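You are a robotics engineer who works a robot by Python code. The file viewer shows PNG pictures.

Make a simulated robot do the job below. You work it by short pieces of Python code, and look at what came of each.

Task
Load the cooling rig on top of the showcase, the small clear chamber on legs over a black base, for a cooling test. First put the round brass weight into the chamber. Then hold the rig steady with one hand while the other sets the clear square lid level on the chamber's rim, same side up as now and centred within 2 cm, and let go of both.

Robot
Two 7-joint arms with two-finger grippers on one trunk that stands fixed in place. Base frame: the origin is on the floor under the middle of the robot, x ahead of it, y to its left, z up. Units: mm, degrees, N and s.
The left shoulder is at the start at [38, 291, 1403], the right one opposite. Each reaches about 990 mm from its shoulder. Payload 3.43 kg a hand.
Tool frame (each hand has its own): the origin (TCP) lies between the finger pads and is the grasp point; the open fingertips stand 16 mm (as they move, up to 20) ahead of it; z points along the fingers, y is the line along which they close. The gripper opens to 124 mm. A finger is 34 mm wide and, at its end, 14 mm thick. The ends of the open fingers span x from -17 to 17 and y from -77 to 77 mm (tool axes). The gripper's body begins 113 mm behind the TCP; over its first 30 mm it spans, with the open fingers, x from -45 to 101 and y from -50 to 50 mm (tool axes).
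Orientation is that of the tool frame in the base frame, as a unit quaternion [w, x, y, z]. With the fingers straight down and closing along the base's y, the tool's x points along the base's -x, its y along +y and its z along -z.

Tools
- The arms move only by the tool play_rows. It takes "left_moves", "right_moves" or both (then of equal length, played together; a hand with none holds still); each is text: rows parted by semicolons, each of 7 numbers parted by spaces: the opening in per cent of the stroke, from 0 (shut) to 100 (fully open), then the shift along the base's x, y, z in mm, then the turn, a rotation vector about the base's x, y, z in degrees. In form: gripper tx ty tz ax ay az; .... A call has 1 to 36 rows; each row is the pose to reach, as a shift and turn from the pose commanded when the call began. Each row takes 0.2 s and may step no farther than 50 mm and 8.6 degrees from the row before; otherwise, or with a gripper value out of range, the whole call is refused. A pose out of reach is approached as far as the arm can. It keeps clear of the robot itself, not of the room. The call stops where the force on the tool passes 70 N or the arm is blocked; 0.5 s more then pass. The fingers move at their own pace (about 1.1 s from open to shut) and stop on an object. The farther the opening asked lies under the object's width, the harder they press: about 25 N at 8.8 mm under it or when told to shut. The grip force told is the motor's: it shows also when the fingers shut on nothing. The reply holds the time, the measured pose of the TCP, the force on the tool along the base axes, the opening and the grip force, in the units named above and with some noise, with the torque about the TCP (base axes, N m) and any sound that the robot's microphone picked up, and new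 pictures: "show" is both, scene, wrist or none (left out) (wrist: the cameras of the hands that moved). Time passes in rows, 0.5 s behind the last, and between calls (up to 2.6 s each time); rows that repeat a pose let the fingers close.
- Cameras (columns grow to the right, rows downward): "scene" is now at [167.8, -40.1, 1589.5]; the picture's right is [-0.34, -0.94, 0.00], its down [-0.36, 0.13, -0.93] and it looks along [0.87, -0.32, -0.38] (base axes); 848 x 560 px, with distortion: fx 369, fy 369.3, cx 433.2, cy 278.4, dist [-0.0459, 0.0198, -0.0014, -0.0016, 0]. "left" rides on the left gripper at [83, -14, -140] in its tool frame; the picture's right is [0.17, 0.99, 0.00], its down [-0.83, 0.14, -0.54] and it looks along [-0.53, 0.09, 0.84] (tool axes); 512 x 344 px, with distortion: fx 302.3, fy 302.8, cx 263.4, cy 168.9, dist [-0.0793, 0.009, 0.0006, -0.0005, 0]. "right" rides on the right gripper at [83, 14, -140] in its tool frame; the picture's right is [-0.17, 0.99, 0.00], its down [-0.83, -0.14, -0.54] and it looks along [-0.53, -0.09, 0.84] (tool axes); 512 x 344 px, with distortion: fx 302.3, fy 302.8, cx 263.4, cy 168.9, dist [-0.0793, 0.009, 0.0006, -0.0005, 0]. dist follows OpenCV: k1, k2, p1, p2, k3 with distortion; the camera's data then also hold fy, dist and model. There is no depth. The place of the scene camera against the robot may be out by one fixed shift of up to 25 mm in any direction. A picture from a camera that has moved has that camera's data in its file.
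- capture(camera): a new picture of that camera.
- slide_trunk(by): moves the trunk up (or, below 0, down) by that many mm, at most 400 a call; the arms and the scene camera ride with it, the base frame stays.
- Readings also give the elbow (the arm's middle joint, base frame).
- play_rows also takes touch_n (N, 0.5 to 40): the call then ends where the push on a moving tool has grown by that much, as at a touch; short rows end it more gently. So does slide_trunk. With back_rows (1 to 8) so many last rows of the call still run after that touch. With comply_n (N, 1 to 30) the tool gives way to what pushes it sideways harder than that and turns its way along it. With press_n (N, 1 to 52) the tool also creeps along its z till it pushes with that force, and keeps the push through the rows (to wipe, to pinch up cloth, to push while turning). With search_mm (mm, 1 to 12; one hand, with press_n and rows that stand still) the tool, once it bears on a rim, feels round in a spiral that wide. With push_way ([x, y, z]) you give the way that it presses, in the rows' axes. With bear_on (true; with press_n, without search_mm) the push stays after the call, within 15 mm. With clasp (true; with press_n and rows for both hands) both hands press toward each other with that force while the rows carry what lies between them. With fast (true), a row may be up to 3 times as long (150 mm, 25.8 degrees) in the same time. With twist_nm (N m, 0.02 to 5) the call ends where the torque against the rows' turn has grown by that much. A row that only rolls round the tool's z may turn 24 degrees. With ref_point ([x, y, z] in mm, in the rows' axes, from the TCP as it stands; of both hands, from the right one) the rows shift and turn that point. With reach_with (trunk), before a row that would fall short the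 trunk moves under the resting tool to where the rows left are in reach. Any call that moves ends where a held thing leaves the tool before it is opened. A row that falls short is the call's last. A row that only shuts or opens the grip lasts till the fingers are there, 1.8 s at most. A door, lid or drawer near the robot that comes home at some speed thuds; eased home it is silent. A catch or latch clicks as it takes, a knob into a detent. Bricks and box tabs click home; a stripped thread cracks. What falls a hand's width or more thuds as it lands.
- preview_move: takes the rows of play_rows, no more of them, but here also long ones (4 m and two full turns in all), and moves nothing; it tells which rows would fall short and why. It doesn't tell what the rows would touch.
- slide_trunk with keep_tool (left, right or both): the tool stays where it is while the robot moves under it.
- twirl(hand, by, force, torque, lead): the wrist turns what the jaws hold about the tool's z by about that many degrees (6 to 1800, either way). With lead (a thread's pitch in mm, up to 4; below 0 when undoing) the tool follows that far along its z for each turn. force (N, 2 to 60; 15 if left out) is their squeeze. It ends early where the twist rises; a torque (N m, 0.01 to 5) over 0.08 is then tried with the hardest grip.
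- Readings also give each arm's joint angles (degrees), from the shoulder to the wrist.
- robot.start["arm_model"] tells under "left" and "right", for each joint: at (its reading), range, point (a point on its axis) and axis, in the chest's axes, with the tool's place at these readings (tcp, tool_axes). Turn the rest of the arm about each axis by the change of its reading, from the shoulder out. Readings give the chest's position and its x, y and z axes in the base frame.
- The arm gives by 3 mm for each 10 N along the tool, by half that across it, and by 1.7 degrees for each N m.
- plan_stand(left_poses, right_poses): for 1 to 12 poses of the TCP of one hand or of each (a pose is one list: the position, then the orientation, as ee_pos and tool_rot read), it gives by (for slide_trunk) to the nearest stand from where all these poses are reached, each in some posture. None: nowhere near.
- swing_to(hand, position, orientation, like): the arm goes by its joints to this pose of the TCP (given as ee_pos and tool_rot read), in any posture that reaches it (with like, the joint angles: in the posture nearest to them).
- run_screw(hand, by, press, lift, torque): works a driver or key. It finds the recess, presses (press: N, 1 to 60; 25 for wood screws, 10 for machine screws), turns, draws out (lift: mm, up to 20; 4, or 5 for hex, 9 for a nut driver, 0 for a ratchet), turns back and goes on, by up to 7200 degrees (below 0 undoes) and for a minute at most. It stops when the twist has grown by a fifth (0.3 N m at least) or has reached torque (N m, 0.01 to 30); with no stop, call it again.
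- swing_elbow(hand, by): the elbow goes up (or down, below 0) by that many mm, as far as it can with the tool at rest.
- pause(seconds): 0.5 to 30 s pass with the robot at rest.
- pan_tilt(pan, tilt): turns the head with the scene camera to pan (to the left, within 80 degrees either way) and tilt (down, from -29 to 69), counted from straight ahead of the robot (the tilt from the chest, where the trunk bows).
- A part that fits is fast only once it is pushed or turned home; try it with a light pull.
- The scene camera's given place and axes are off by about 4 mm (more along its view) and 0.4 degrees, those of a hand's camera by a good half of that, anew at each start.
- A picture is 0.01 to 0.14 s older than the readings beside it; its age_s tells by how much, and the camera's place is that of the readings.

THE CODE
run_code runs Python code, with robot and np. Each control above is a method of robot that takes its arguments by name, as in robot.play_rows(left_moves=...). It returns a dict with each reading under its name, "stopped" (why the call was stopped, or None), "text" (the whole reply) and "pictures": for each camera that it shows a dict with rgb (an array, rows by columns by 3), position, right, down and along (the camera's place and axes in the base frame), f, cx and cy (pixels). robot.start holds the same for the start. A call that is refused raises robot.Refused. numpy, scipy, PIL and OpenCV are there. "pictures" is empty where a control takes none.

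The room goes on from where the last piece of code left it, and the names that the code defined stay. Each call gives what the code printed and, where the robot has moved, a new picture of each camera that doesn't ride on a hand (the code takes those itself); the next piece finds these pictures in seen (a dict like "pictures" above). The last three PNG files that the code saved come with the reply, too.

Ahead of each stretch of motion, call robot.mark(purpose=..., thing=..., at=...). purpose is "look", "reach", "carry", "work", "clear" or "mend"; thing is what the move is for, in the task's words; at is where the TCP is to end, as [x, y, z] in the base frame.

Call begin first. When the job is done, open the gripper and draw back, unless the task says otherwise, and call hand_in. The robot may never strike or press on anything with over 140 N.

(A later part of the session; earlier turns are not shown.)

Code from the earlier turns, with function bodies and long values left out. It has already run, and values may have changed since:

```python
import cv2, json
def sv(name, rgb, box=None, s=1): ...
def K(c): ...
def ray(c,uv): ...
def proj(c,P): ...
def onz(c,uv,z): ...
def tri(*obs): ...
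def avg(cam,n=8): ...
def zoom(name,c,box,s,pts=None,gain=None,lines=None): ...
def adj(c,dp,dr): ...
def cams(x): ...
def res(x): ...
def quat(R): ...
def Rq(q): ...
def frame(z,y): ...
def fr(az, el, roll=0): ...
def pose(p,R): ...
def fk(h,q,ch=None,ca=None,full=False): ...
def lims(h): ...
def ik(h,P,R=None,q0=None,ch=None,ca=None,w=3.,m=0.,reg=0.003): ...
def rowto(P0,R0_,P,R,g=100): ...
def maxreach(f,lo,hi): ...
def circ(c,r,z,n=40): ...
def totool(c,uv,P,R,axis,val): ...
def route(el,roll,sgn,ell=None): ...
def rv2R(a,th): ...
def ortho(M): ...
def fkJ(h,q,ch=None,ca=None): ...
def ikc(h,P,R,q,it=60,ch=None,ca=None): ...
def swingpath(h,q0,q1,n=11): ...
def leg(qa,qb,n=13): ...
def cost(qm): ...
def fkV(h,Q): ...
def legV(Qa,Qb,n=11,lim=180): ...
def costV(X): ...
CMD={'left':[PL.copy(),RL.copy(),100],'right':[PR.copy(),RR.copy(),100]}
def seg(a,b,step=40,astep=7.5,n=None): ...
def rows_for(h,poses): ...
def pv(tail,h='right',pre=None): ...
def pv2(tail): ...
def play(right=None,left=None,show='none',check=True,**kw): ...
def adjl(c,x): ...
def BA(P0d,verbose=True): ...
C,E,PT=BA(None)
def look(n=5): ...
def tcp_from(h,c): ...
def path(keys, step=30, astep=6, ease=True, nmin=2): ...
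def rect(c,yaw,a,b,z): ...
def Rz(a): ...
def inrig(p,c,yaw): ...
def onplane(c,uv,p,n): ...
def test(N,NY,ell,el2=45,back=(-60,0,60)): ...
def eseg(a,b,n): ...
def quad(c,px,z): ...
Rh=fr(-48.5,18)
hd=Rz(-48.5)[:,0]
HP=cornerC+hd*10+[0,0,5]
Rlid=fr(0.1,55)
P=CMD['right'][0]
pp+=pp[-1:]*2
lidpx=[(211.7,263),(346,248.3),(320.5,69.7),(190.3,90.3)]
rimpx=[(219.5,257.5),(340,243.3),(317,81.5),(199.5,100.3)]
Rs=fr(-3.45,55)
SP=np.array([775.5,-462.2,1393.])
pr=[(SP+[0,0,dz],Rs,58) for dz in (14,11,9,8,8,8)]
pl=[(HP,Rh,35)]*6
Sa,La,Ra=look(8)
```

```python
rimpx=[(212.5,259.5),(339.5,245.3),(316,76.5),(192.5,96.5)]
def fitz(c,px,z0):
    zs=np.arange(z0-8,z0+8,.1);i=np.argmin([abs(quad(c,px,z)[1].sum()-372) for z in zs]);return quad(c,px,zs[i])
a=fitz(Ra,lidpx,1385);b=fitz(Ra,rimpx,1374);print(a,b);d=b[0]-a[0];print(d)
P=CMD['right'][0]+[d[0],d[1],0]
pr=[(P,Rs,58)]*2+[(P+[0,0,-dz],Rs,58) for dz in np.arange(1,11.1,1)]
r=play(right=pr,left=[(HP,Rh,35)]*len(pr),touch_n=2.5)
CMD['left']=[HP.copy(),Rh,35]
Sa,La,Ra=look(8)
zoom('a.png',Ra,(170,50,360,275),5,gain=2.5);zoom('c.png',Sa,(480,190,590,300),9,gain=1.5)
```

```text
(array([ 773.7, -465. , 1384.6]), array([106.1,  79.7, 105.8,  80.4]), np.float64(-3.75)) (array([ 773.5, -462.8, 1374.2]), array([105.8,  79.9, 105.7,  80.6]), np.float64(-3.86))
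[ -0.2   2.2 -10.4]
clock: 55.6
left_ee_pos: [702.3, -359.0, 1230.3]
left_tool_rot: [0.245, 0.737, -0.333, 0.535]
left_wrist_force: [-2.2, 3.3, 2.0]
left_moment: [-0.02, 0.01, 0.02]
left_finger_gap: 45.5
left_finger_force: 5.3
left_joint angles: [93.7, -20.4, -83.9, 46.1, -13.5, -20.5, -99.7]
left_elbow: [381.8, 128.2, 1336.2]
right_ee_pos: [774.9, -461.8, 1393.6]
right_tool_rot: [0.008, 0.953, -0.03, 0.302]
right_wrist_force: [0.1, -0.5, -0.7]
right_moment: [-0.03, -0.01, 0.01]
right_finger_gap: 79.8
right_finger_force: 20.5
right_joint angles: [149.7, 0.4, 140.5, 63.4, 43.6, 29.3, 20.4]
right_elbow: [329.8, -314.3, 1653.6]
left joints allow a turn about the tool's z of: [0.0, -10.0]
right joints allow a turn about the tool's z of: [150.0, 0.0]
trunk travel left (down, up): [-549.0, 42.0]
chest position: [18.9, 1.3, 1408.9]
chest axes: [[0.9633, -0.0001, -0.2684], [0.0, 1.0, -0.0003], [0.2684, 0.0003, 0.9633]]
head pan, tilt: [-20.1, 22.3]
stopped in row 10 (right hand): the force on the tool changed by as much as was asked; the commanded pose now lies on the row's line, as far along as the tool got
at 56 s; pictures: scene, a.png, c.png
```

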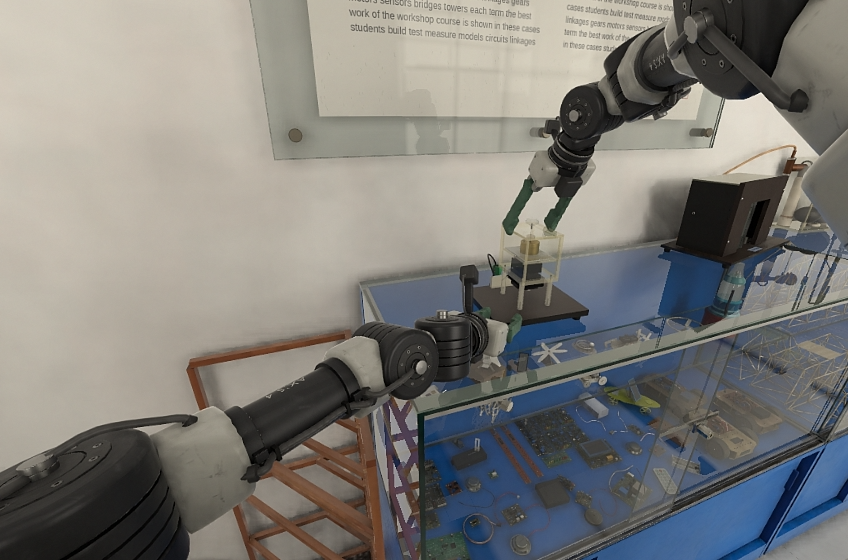

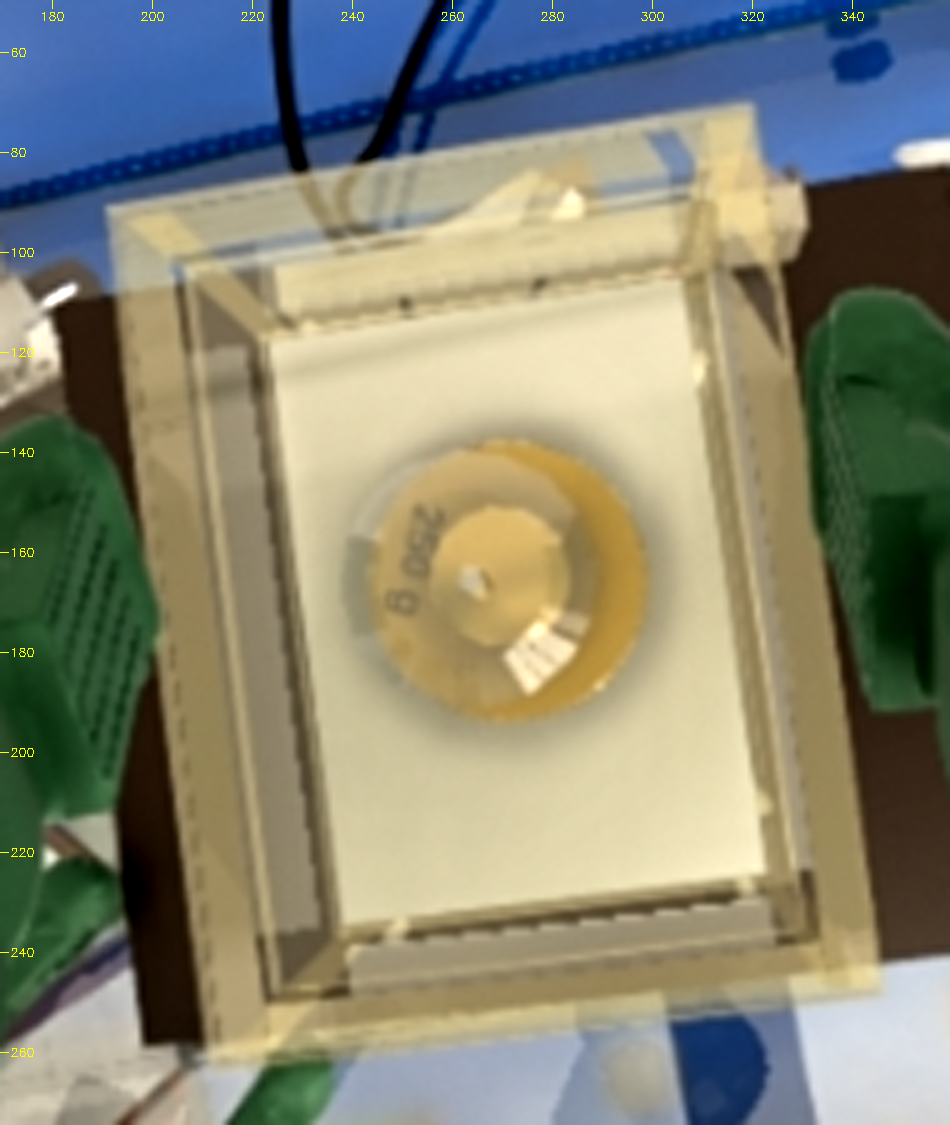

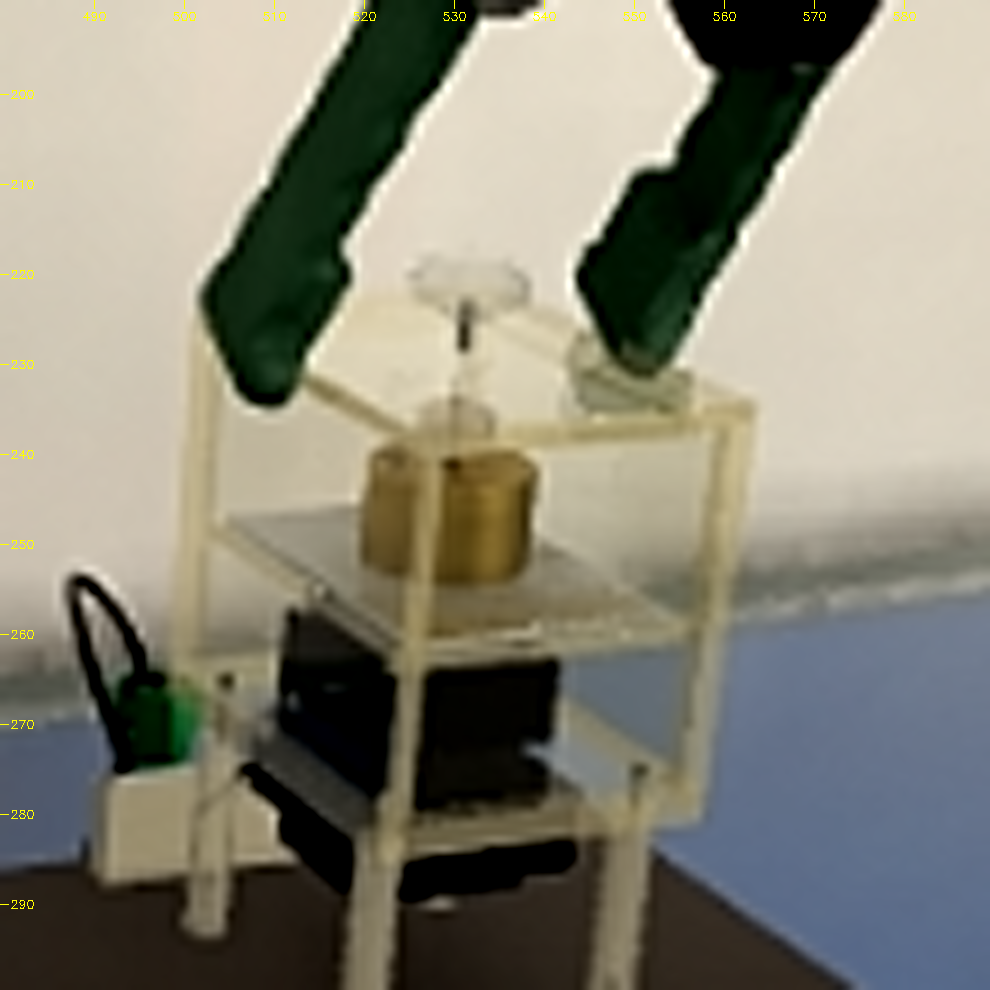

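```python
SP=np.array([P[0],P[1],1394.6]);CMD['right']=[SP.copy(),Rs,58]
robot.mark(purpose='clear',thing='clear square lid',at=SP.round().tolist())
Q=SP+[0,0,-0.5]
r=play(right=[(Q,Rs,g) for g in (58,58,66,74,84,84)])
print('---')
robot.mark(purpose='clear',thing='cooling rig',at=[600,-100,1420])
pl=[(HP,Rh,46),(HP-hd*2,Rh,58)]+path([(*(HP-hd*2),-48.5,18,58),(*(HP-hd*50+[0,0,22]),-49,17,75),(600,-100,1420,-66,2,100)],step=32)
r=play(left=pl)
Sa,La,Ra=look(8)
zoom('a.png',Ra,(150,50,380,275),4,gain=2);zoom('c.png',Sa,(450,190,600,340),7,gain=1.5);sv('l.png',La['rgb'],None,2)
```

```text
clock: 57.2
left_ee_pos: [702.3, -358.9, 1230.3]
left_tool_rot: [0.245, 0.737, -0.333, 0.535]
left_wrist_force: [-2.7, 1.9, 0.3]
left_mean force: [-2.7, 2.35, 1.22]
left_moment: [-0.04, 0.02, -0.02]
left_finger_gap: 45.5
left_finger_force: 4.4
left_joint angles: [93.7, -20.4, -83.9, 46.1, -13.5, -20.4, -99.7]
left_elbow: [381.8, 128.2, 1336.2]
right_ee_pos: [775.1, -461.8, 1393.2]
right_tool_rot: [0.01, 0.953, -0.028, 0.3]
right_wrist_force: [-0.5, -0.4, 1.3]
right_mean force: [0.12, -0.15, -0.12]
right_moment: [0.03, -0.03, -0.04]
right_finger_gap: 104.0
right_finger_force: 0.1
right_joint angles: [149.6, 0.5, 140.5, 63.2, 43.7, 29.6, 20.4]
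right_elbow: [331.1, -313.7, 1651.6]
right joints allow a turn about the tool's z of: [150.0, 0.0]
trunk travel left (down, up): [-549.0, 42.0]
chest position: [18.8, 1.4, 1409.0]
chest axes: [[0.9633, -0.0001, -0.2683], [0.0, 1.0, -0.0004], [0.2683, 0.0004, 0.9633]]
head pan, tilt: [-20.1, 22.3]
---
clock: 61.7
left_ee_pos: [597.3, -98.9, 1418.6]
left_tool_rot: [0.38, 0.603, -0.392, 0.582]
left_wrist_force: [0.5, -0.2, -0.2]
left_moment: [-0.02, -0.01, 0.0]
left_finger_gap: 123.3
left_finger_force: 0.1
left_joint angles: [95.0, 28.7, -69.7, 107.1, -18.3, -11.4, -94.1]
left_elbow: [382.5, 448.7, 1350.8]
right_ee_pos: [775.8, -461.4, 1393.6]
right_tool_rot: [0.01, 0.953, -0.028, 0.3]
right_wrist_force: [-0.3, -1.1, 0.2]
right_moment: [-0.04, 0.01, -0.01]
right_finger_gap: 104.0
right_finger_force: 0.1
right_joint angles: [149.6, 0.5, 140.5, 63.2, 43.7, 29.6, 20.4]
right_elbow: [331.1, -313.7, 1651.6]
left joints allow a turn about the tool's z of: [90.0, -290.0]
trunk travel left (down, up): [-549.0, 42.0]
chest position: [20.1, -0.3, 1409.3]
chest axes: [[0.9632, 0.0, -0.2688], [0.0, 1.0, 0.0], [0.2688, 0.0, 0.9632]]
head pan, tilt: [-20.1, 22.3]
at 62 s; pictures: scene, a.png, c.png, l.png
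```

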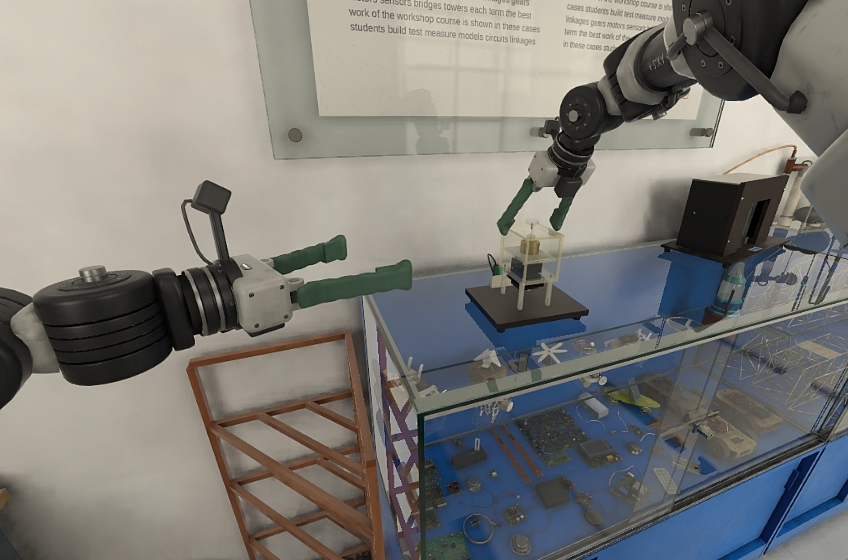

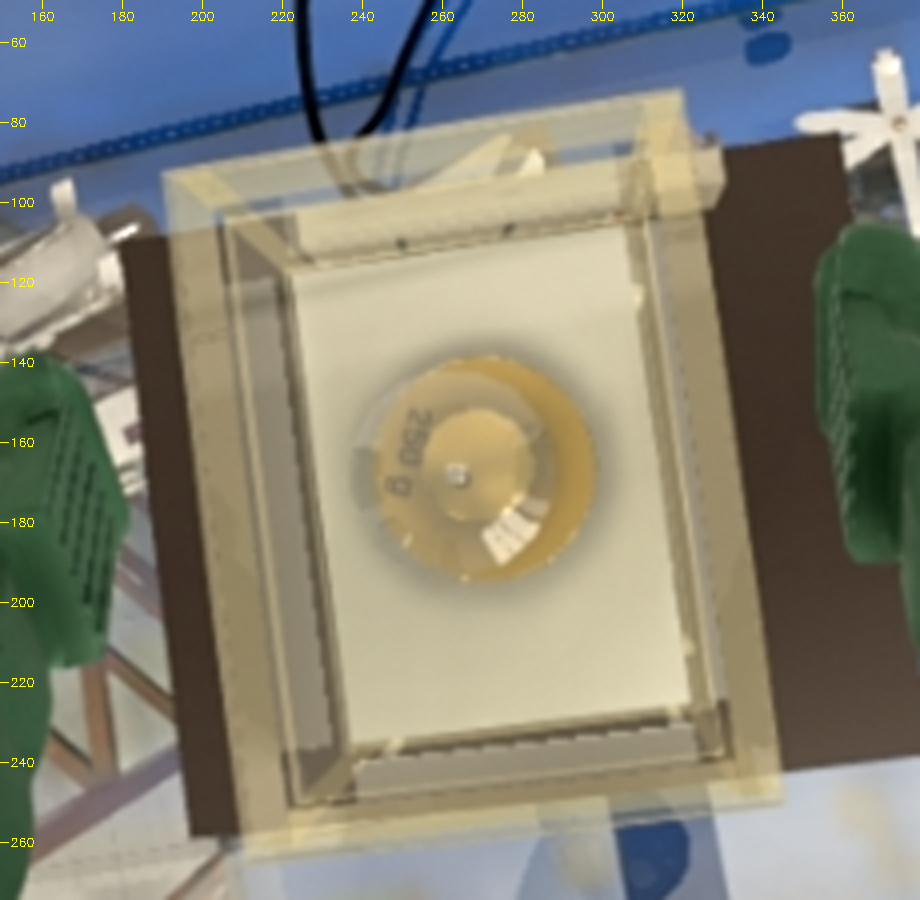

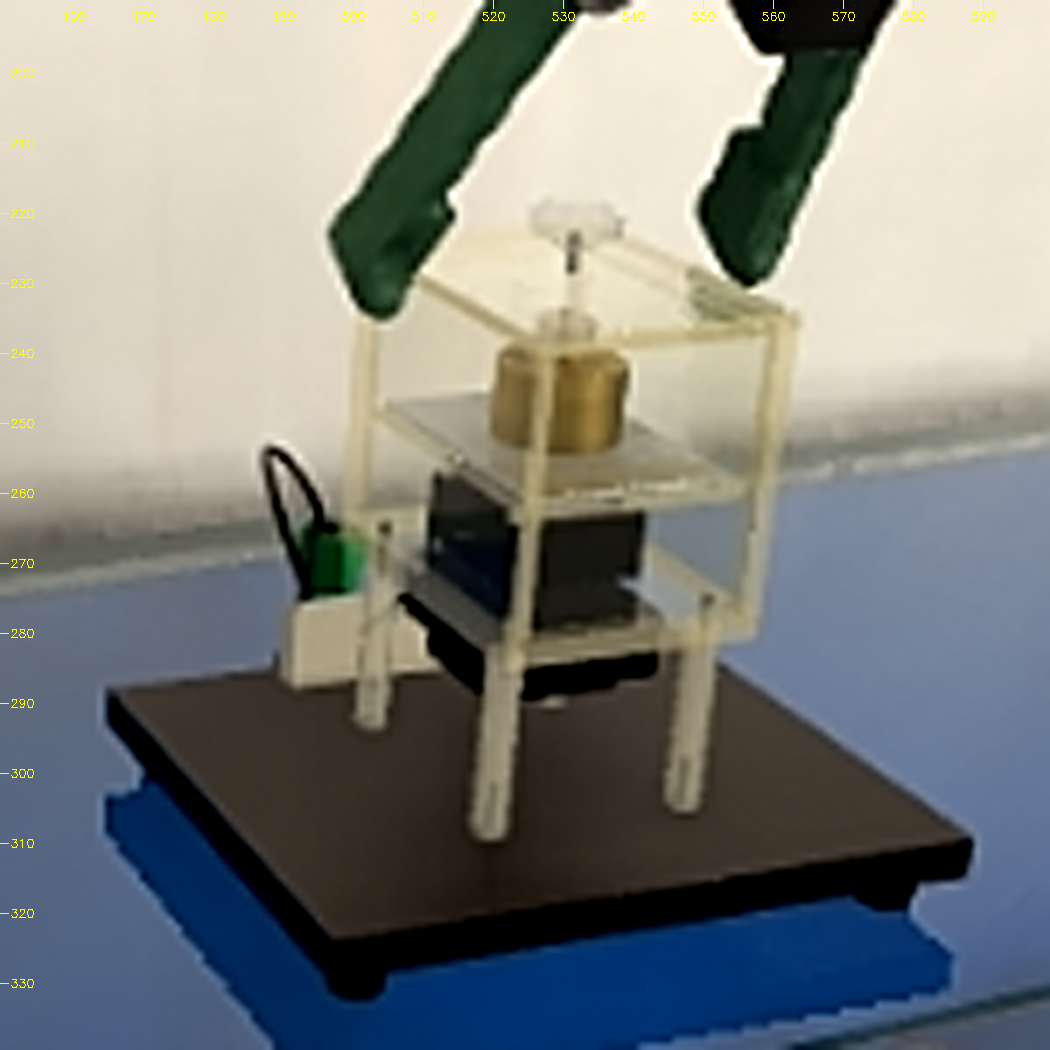

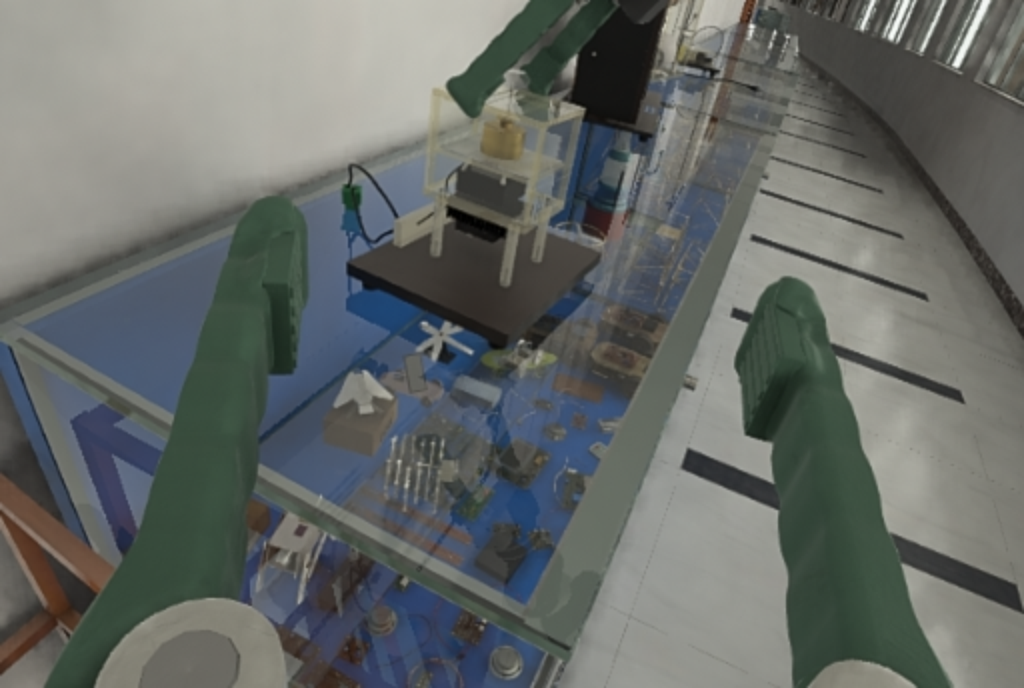

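```python
print(fitz(Ra,[(210.7,264.5),(345.3,249.7),(319.7,71.5),(189.7,92)],1378),CMD['right'][0])
Q=CMD['right'][0]
for el in (22,25,28):
    G2=np.array([778.5,-460.4,1325.]);R2=fr(-3.6,el)
    pp=path([(*Q,-3.45,55,84),(*((Q+G2)/2),-3.5,(55+el)/2,90),(*G2,-3.6,el,82)],step=16,astep=5)
    print(el,len(pp),pv([(G2+[0,0,12],R2),(G2+[0,-143,12],R2),(G2+[0,-143,-2],R2),(G2+[-130,-135,60],R2),((619,-541,1222),Rlid)],pre=pp))
    print(ikc('right',G2,R2,r['right_joint angles'])[:3])
```

```text
(array([ 773.2, -461.4, 1377.7]), array([106. ,  80.1, 105.7,  80.2]), np.float64(-3.62)) [ 775.3 -460.  1394.1]
22 9 right hand would fall short: row 9 (row 9: the arm would meet the robot's body; short by 5.0 mm and 2.0 degrees; another posture of the arm reaches the last pose; with re
(array([139.84021616, -13.42270007, 129.94436202,  95.34592728,
        39.69062658, -35.92806819,  15.37392338]), np.float64(5.836393923134244e-13), np.float64(9.577299925410715))
25 8 every row is in reach
(array([140.37593201, -13.29924003, 129.27162719,  93.91374446,
        40.96568372, -31.41322695,  15.64064094]), np.float64(5.658308877213011e-13), np.float64(9.700759971410813))
28 7 every row is in reach
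(array([140.7780403 , -13.12291963, 128.5838662 ,  92.25556862,
        42.19867491, -26.90298644,  16.13455041]), np.float64(1.8660277161056728e-13), np.float64(9.877080365695155))
at 62 s; pictures: scene
```

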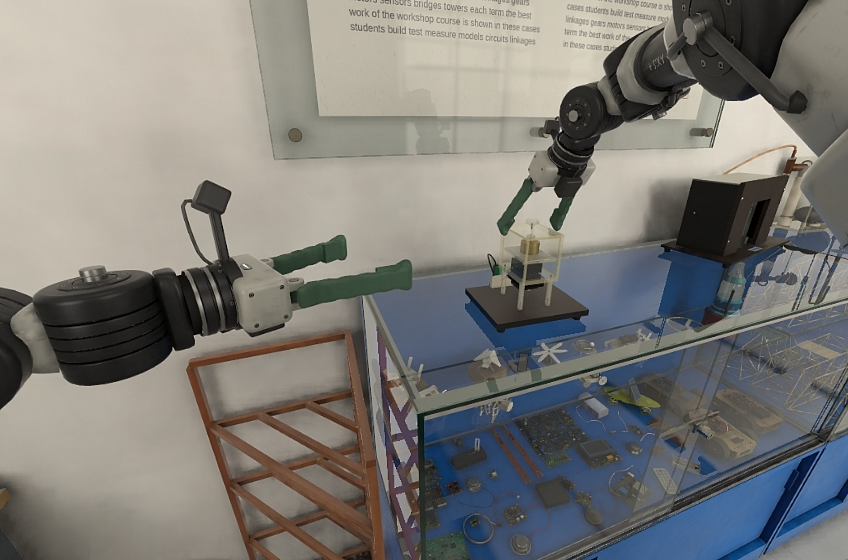

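```python
el=28;G2=np.array([777.5,-460.2,1322.]);R2=fr(-3.6,el)
pp=path([(*Q,-3.45,55,84),(*((Q+G2)/2),-3.5,(55+el)/2,90),(*G2,-3.6,el,82)],step=14,astep=4.5)
robot.mark(purpose='reach',thing='cooling rig',at=G2.round().tolist())
r=play(right=pp+[(G2,R2,74),(G2,R2,57),(G2,R2,57),(G2,R2,57)])
Sa,La,Ra=look(6);RG0=Ra
zoom('a.png',Ra,(80,0,460,344),3,gain=1.5);zoom('c.png',Sa,(450,190,600,340),7,gain=1.5);zoom('l.png',La,(160,10,340,180),6,gain=1.5)
```

```text
clock: 65.4
left_ee_pos: [597.6, -99.0, 1418.3]
left_tool_rot: [0.38, 0.603, -0.392, 0.582]
left_wrist_force: [0.3, 0.9, -0.4]
left_mean force: [-0.01, -0.12, -0.21]
left_moment: [-0.01, 0.03, -0.03]
left_finger_gap: 123.3
left_finger_force: 0.1
left_joint angles: [95.1, 28.7, -69.7, 107.1, -18.4, -11.3, -94.1]
left_elbow: [387.2, 448.5, 1349.0]
right_ee_pos: [778.8, -461.2, 1323.0]
right_tool_rot: [0.016, 0.856, -0.026, 0.517]
right_wrist_force: [0.1, 1.9, -0.7]
right_mean force: [-0.52, -0.09, -0.03]
right_moment: [-0.41, -0.28, 0.19]
right_finger_gap: 82.2
right_finger_force: 24.6
right_joint angles: [149.5, -2.4, 146.9, 93.7, 29.6, -21.3, 3.2]
right_elbow: [334.1, -293.9, 1652.3]
right joints allow a turn about the tool's z of: [160.0, 0.0]
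trunk travel left (down, up): [-549.0, 42.0]
chest position: [20.2, -0.3, 1409.1]
chest axes: [[0.963, 0.0, -0.2695], [0.0, 1.0, 0.0], [0.2695, 0.0, 0.963]]
head pan, tilt: [-20.1, 22.3]
at 65 s; pictures: scene, a.png, c.png, l.png
```

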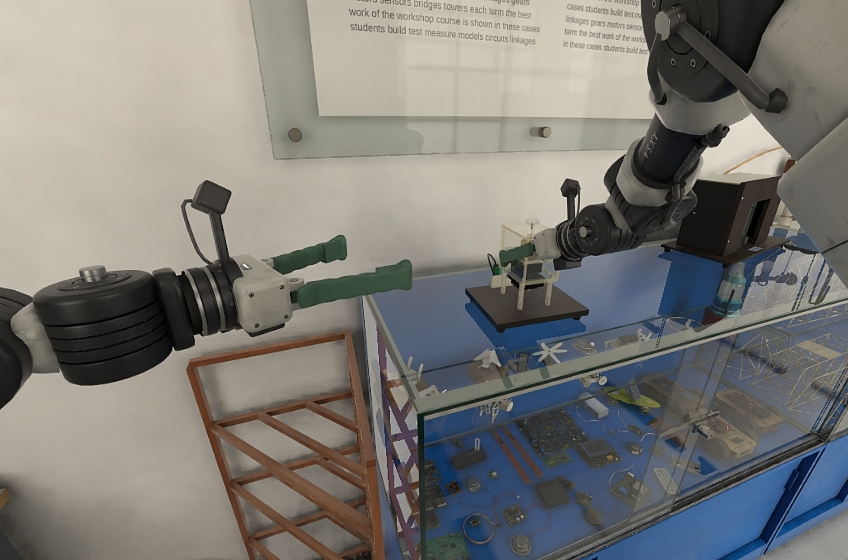

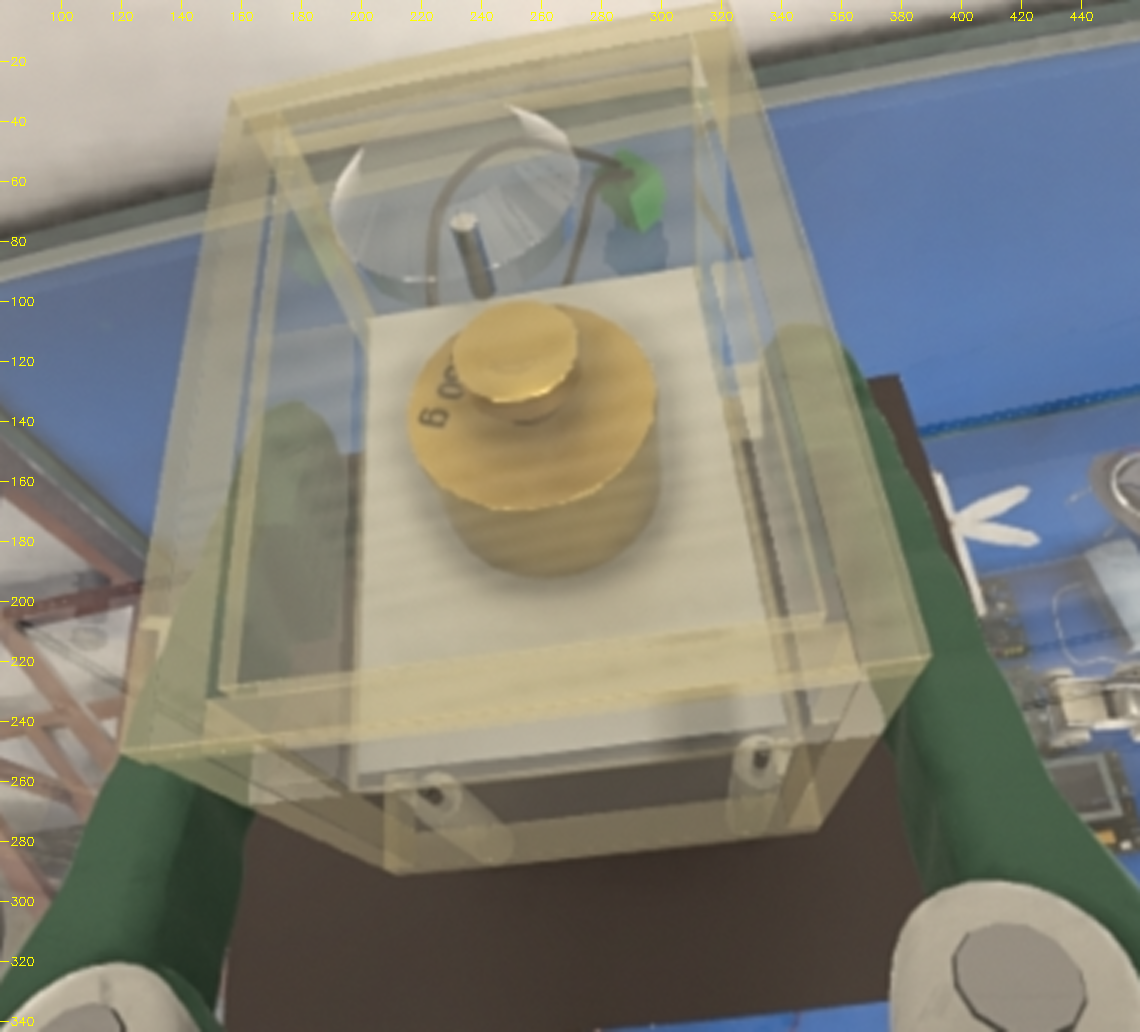

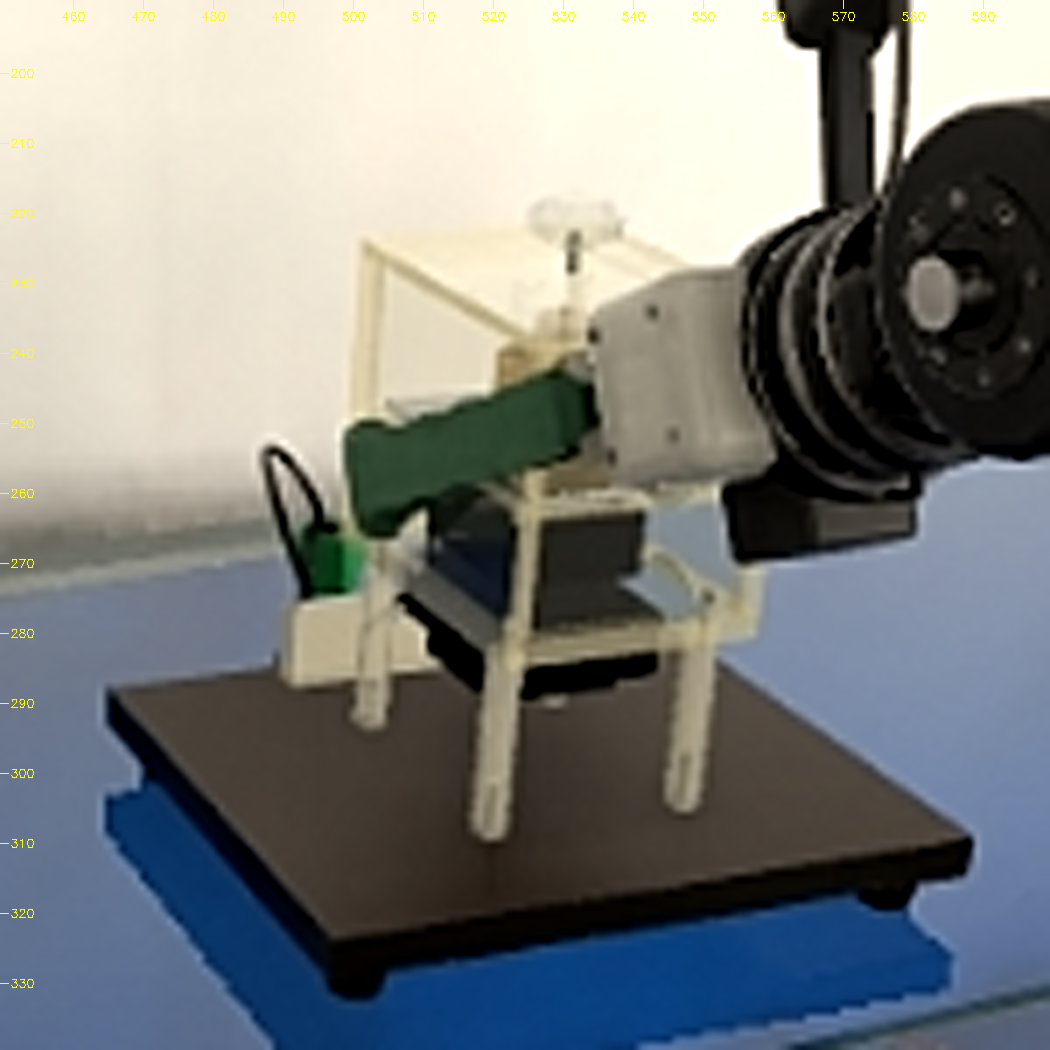

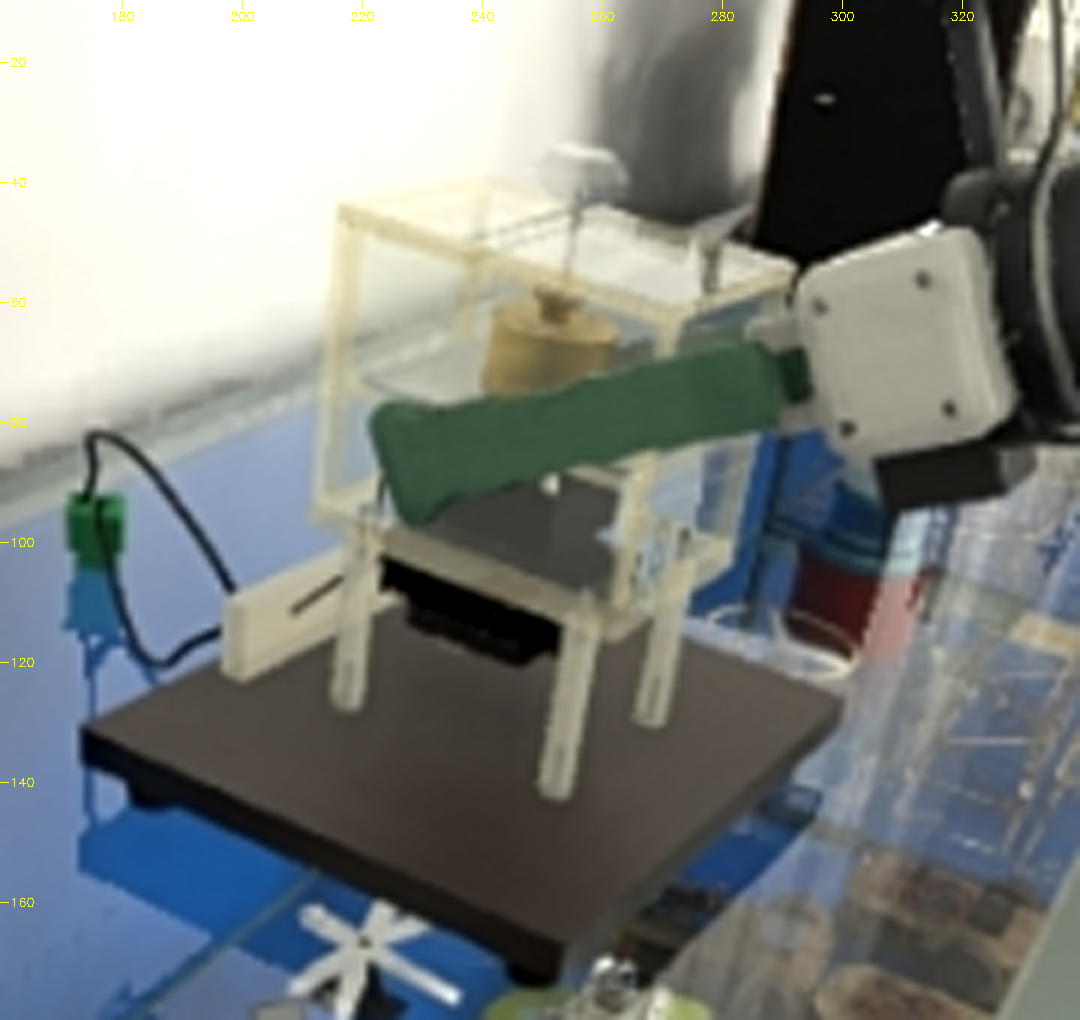

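```python
G3=G2+[0,-143.3,0];R3_=fr(-3.45,el)
robot.mark(purpose='carry',thing='cooling rig',at=G3.round().tolist())
r=play(right=[(G2+[0,0,dz],R2,56) for dz in (1.5,4,7,9.5,11)])
c=avg('right',4)
def shift(a,b,box):
    x0,y0,x1,y1=box;g=lambda c:cv2.cvtColor(c['rgb'].astype(np.float32),cv2.COLOR_RGB2GRAY)
    m=cv2.matchTemplate(g(b)[y0-15:y1+15,x0-15:x1+15],g(a)[y0:y1,x0:x1],cv2.TM_CCOEFF_NORMED);_,v,_,l=cv2.minMaxLoc(m);return np.array(l)-15,v
s=[shift(RG0,c,b) for b in ((180,250,260,305),(210,95,305,200),(145,20,200,70))];print(s)
if max(np.abs(x[0]).max() for x in s)<=4:
    r=play(right=path([(*(G2+[0,0,11]),-3.6,el,56),(*(G3+[0,15,11]),-3.45,el,56),(*(G3+[0,0,6]),-3.45,el,56)],step=12))
Sa,La,Ra=look(6)
zoom('a.png',Ra,(80,0,460,344),3,gain=1.5);zoom('c.png',Sa,(485,190,655,330),6,gain=1.2);zoom('l.png',La,(160,10,340,180),6,gain=1.5)
```

```text
clock: 67.5
left_ee_pos: [597.5, -102.5, 1417.1]
left_tool_rot: [0.379, 0.604, -0.392, 0.582]
left_wrist_force: [-0.5, -1.1, -0.8]
left_moment: [0.01, -0.02, -0.01]
left_finger_gap: 123.3
left_finger_force: 0.1
left_joint angles: [95.1, 28.7, -69.7, 107.1, -18.4, -11.4, -94.0]
left_elbow: [387.2, 448.5, 1349.0]
right_ee_pos: [777.4, -461.3, 1334.1]
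right_tool_rot: [0.018, 0.856, -0.028, 0.515]
right_wrist_force: [-0.8, 0.4, -10.7]
right_moment: [0.0, -0.03, 0.0]
right_finger_gap: 82.2
right_finger_force: 25.3
right_joint angles: [150.7, -2.9, 146.5, 94.1, 29.9, -20.4, 3.6]
right_elbow: [328.6, -288.0, 1656.7]
right joints allow a turn about the tool's z of: [160.0, 0.0]
trunk travel left (down, up): [-549.0, 42.0]
chest position: [20.1, -0.1, 1409.6]
chest axes: [[0.9628, 0.0001, -0.2703], [0.0, 1.0, 0.0004], [0.2703, -0.0004, 0.9628]]
head pan, tilt: [-20.1, 22.3]
[(array([0, 0]), 0.9977810382843018), (array([0, 0]), 0.9958593249320984), (array([0, 1]), 0.9251734018325806)]
clock: 71.3
left_ee_pos: [597.6, -102.9, 1416.8]
left_tool_rot: [0.379, 0.603, -0.392, 0.582]
left_wrist_force: [0.5, 0.2, 0.7]
left_moment: [-0.02, 0.01, -0.02]
left_finger_gap: 123.3
left_finger_force: 0.0
left_joint angles: [95.1, 28.7, -69.6, 107.1, -18.4, -11.4, -94.0]
left_elbow: [387.2, 448.5, 1349.0]
right_ee_pos: [776.1, -604.9, 1328.0]
right_tool_rot: [0.017, 0.856, -0.028, 0.515]
right_wrist_force: [-0.3, -0.3, -11.1]
right_moment: [0.05, -0.03, 0.05]
right_finger_gap: 82.2
right_finger_force: 25.0
right_joint angles: [139.2, 7.2, 126.7, 76.9, 48.8, -20.4, 6.5]
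right_elbow: [362.4, -366.8, 1597.2]
right joints allow a turn about the tool's z of: [180.0, -110.0]
trunk travel left (down, up): [-549.0, 42.0]
chest position: [20.1, -0.5, 1409.5]
chest axes: [[0.9627, 0.0002, -0.2707], [0.0, 1.0, 0.0007], [0.2707, -0.0007, 0.9627]]
head pan, tilt: [-20.1, 22.3]
at 71 s; pictures: scene, a.png, c.png, l.png
```

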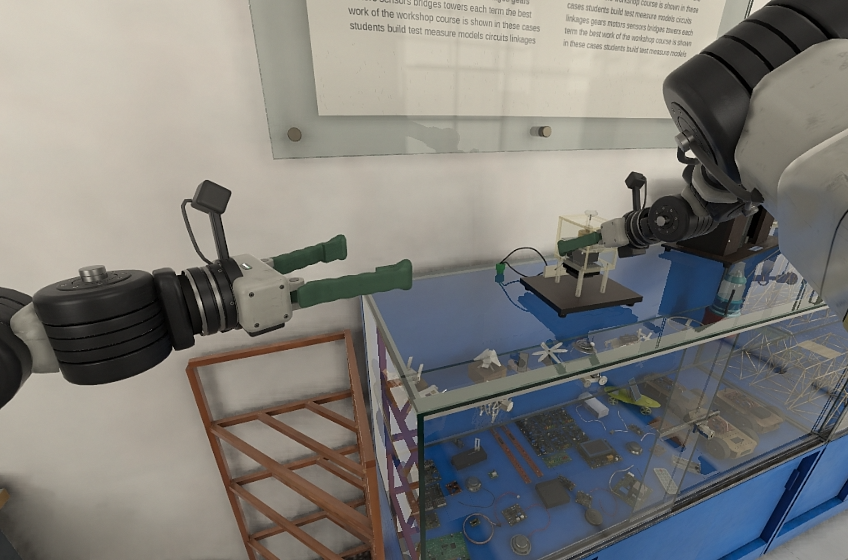

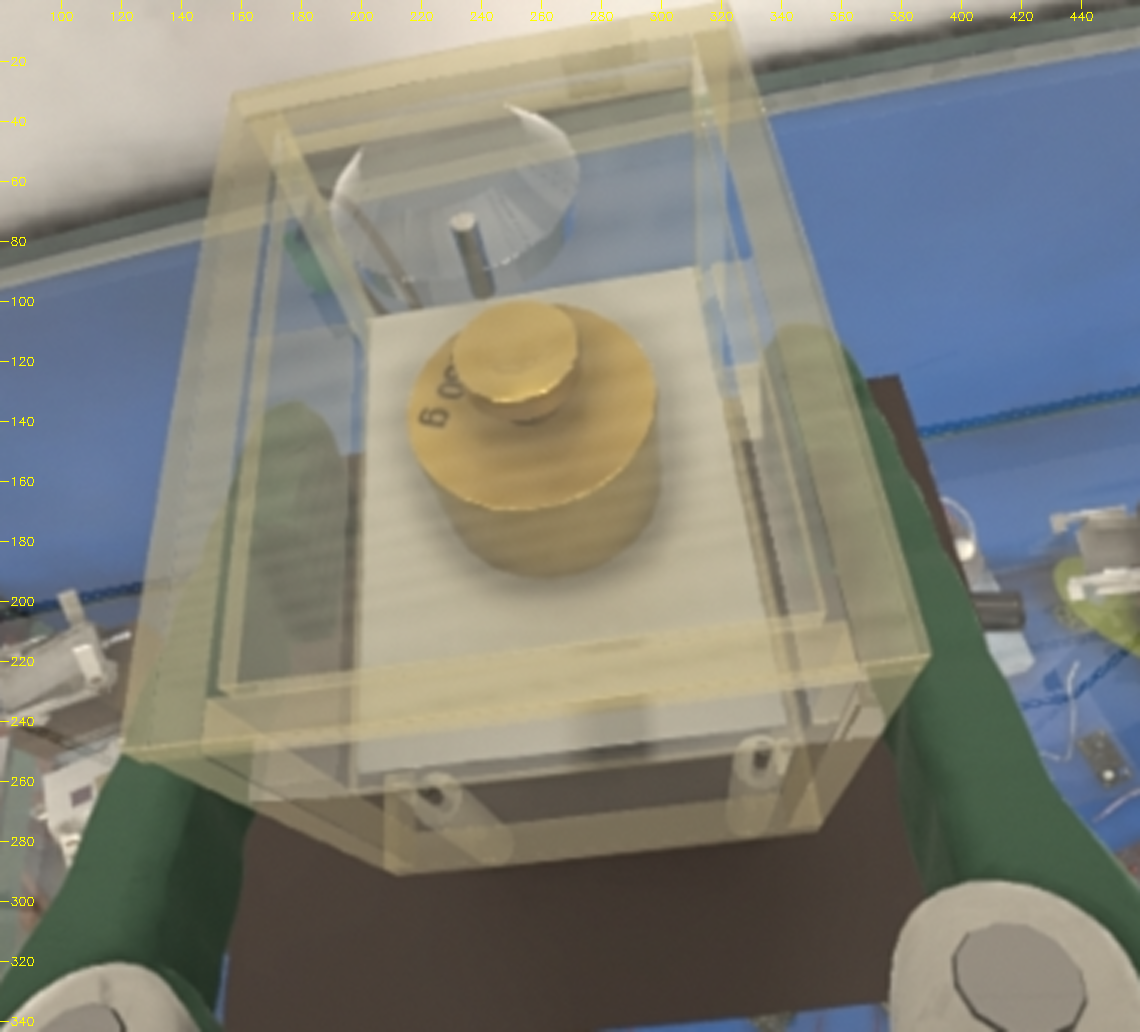

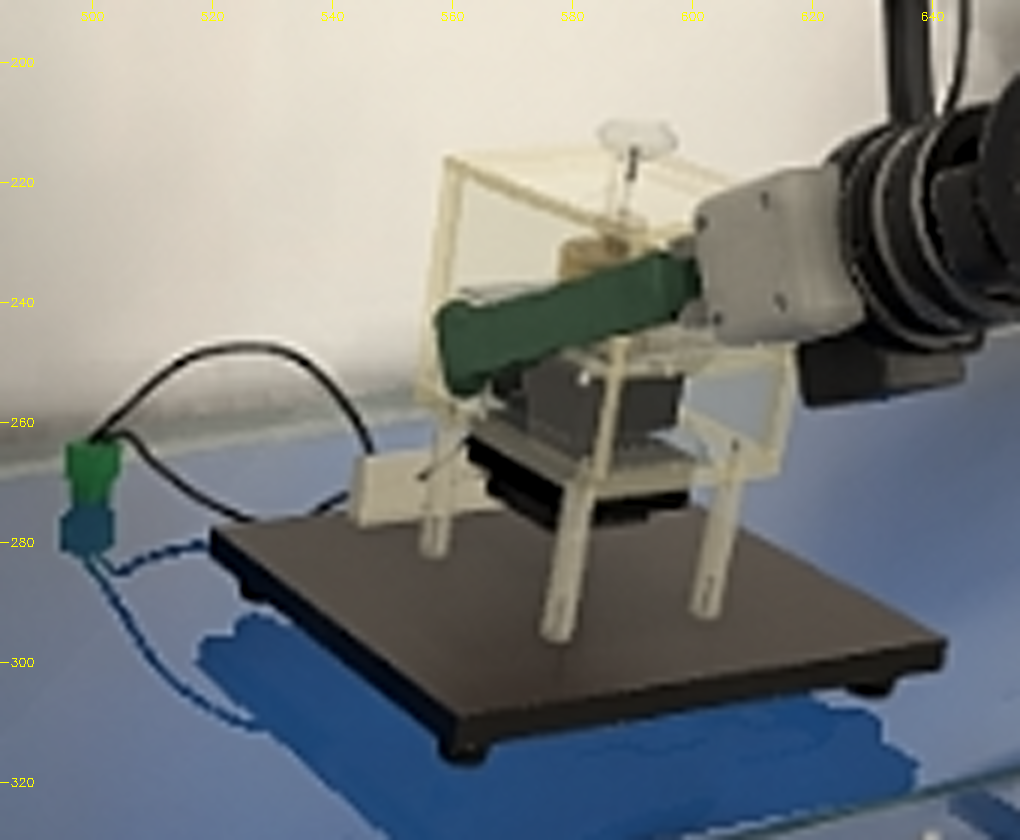

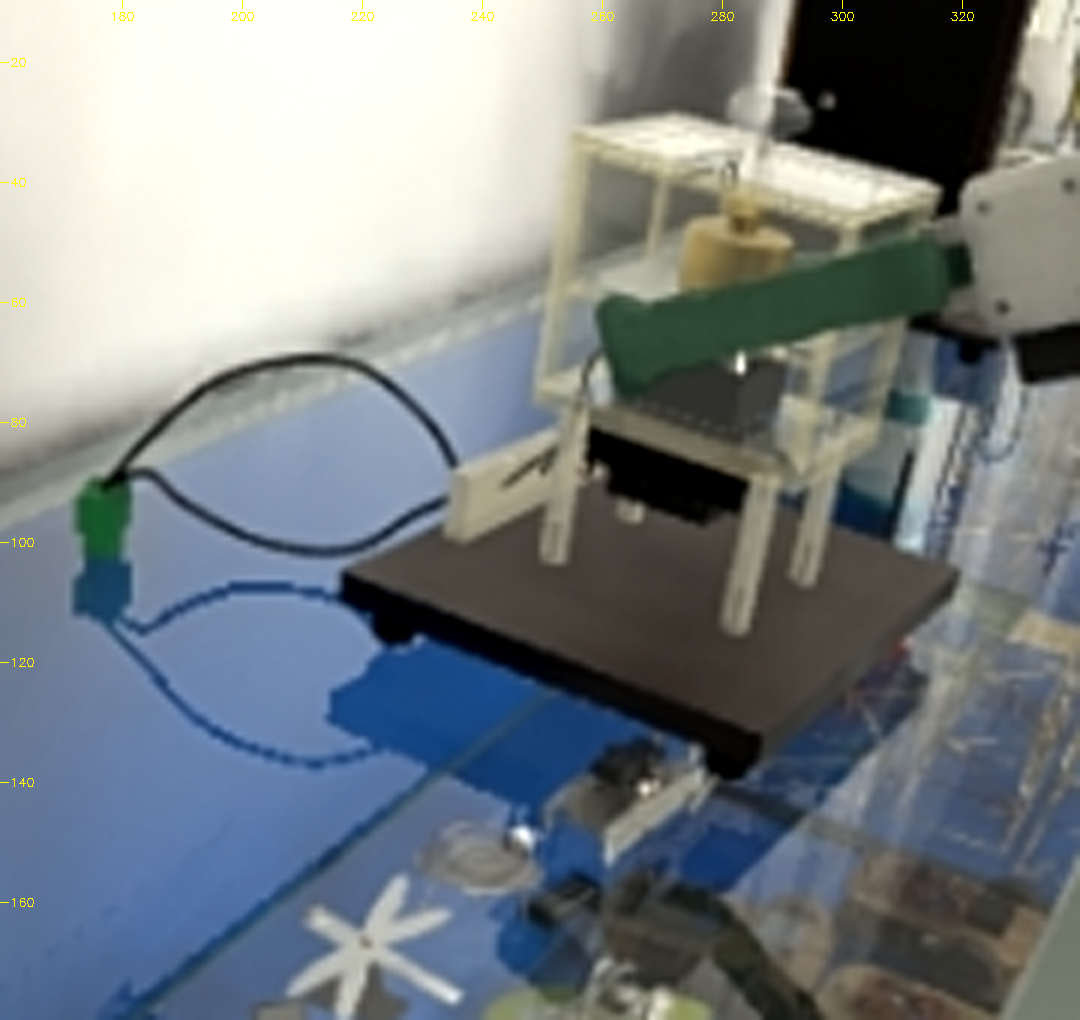

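```python
r=play(right=[(G3+[0,0,dz],R3_,56) for dz in (4.5,3,2,1,0,-1,-2,-3,-4,-5)],touch_n=9)
if r['stopped']:
    P=G3+[0,0,-0.5];CMD['right']=[P.copy(),R3_,56]
    robot.mark(purpose='clear',thing='cooling rig',at=[590,-593,1400])
    u=Rz(-3.45)[:,0];Pd=P+[0,0,-0.5]
    pp=[(Pd,R3_,g) for g in (64,76,90)]+path([(*Pd,-3.45,28,90),(*(Pd-u*85+[0,0,14]),-3.45,26,100),(590,-593,1400,-3.45,15,100)],step=22)
    r=play(right=pp)
Sa,La,Ra=look(8)
sv('a.png',Ra['rgb'],None,2);zoom('c.png',Sa,(485,190,655,330),6,gain=1.2,lines=[proj(Sa,np.array([PT[k] for k in ('bFL','bNL','bNR')]))]);zoom('l.png',La,(200,10,340,150),7,gain=1.5)
```

```text
clock: 73.7
left_ee_pos: [597.1, -102.4, 1416.6]
left_tool_rot: [0.379, 0.604, -0.392, 0.581]
left_wrist_force: [0.4, -0.8, 0.3]
left_moment: [-0.01, 0.0, -0.01]
left_finger_gap: 123.3
left_finger_force: 0.1
left_joint angles: [95.1, 28.7, -69.7, 107.1, -18.4, -11.3, -94.1]
left_elbow: [386.8, 447.8, 1350.3]
right_ee_pos: [776.0, -604.9, 1323.5]
right_tool_rot: [0.017, 0.856, -0.027, 0.517]
right_wrist_force: [0.6, -0.6, -5.6]
right_moment: [0.22, -0.35, -0.09]
right_finger_gap: 82.2
right_finger_force: 24.6
right_joint angles: [138.6, 7.2, 127.0, 76.9, 48.5, -21.3, 6.4]
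right_elbow: [367.7, -365.1, 1593.2]
right joints allow a turn about the tool's z of: [180.0, -110.0]
trunk travel left (down, up): [-548.0, 42.0]
chest position: [19.6, -0.0, 1409.5]
chest axes: [[0.9628, 0.0001, -0.2703], [0.0, 1.0, 0.0004], [0.2703, -0.0004, 0.9628]]
head pan, tilt: [-20.1, 22.3]
stopped in row 9 (right hand): the force on the tool changed by as much as was asked; the commanded pose now lies on the row's line, as far along as the tool got
clock: 79.0
left_ee_pos: [596.9, -100.6, 1417.6]
left_tool_rot: [0.379, 0.603, -0.392, 0.582]
left_wrist_force: [-0.7, -0.1, -1.3]
left_moment: [0.01, 0.0, 0.04]
left_finger_gap: 123.3
left_finger_force: 0.1
left_joint angles: [95.3, 28.7, -69.5, 107.2, -18.5, -11.4, -94.0]
left_elbow: [386.7, 448.2, 1344.3]
right_ee_pos: [589.1, -594.4, 1400.9]
right_tool_rot: [0.019, 0.793, -0.025, 0.608]
right_wrist_force: [-0.1, 0.3, 0.2]
right_moment: [0.01, 0.0, -0.01]
right_finger_gap: 121.7
right_finger_force: 0.0
right_joint angles: [158.4, 9.9, 117.3, 115.6, 75.5, -31.8, -35.2]
right_elbow: [276.4, -386.2, 1690.3]
right joints allow a turn about the tool's z of: [210.0, -130.0]
trunk travel left (down, up): [-548.0, 43.0]
chest position: [19.1, -0.0, 1408.5]
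chest axes: [[0.9623, 0.0, -0.2721], [0.0, 1.0, 0.0001], [0.2721, -0.0001, 0.9623]]
head pan, tilt: [-20.1, 22.3]
at 79 s; pictures: scene, a.png, c.png, l.png
```

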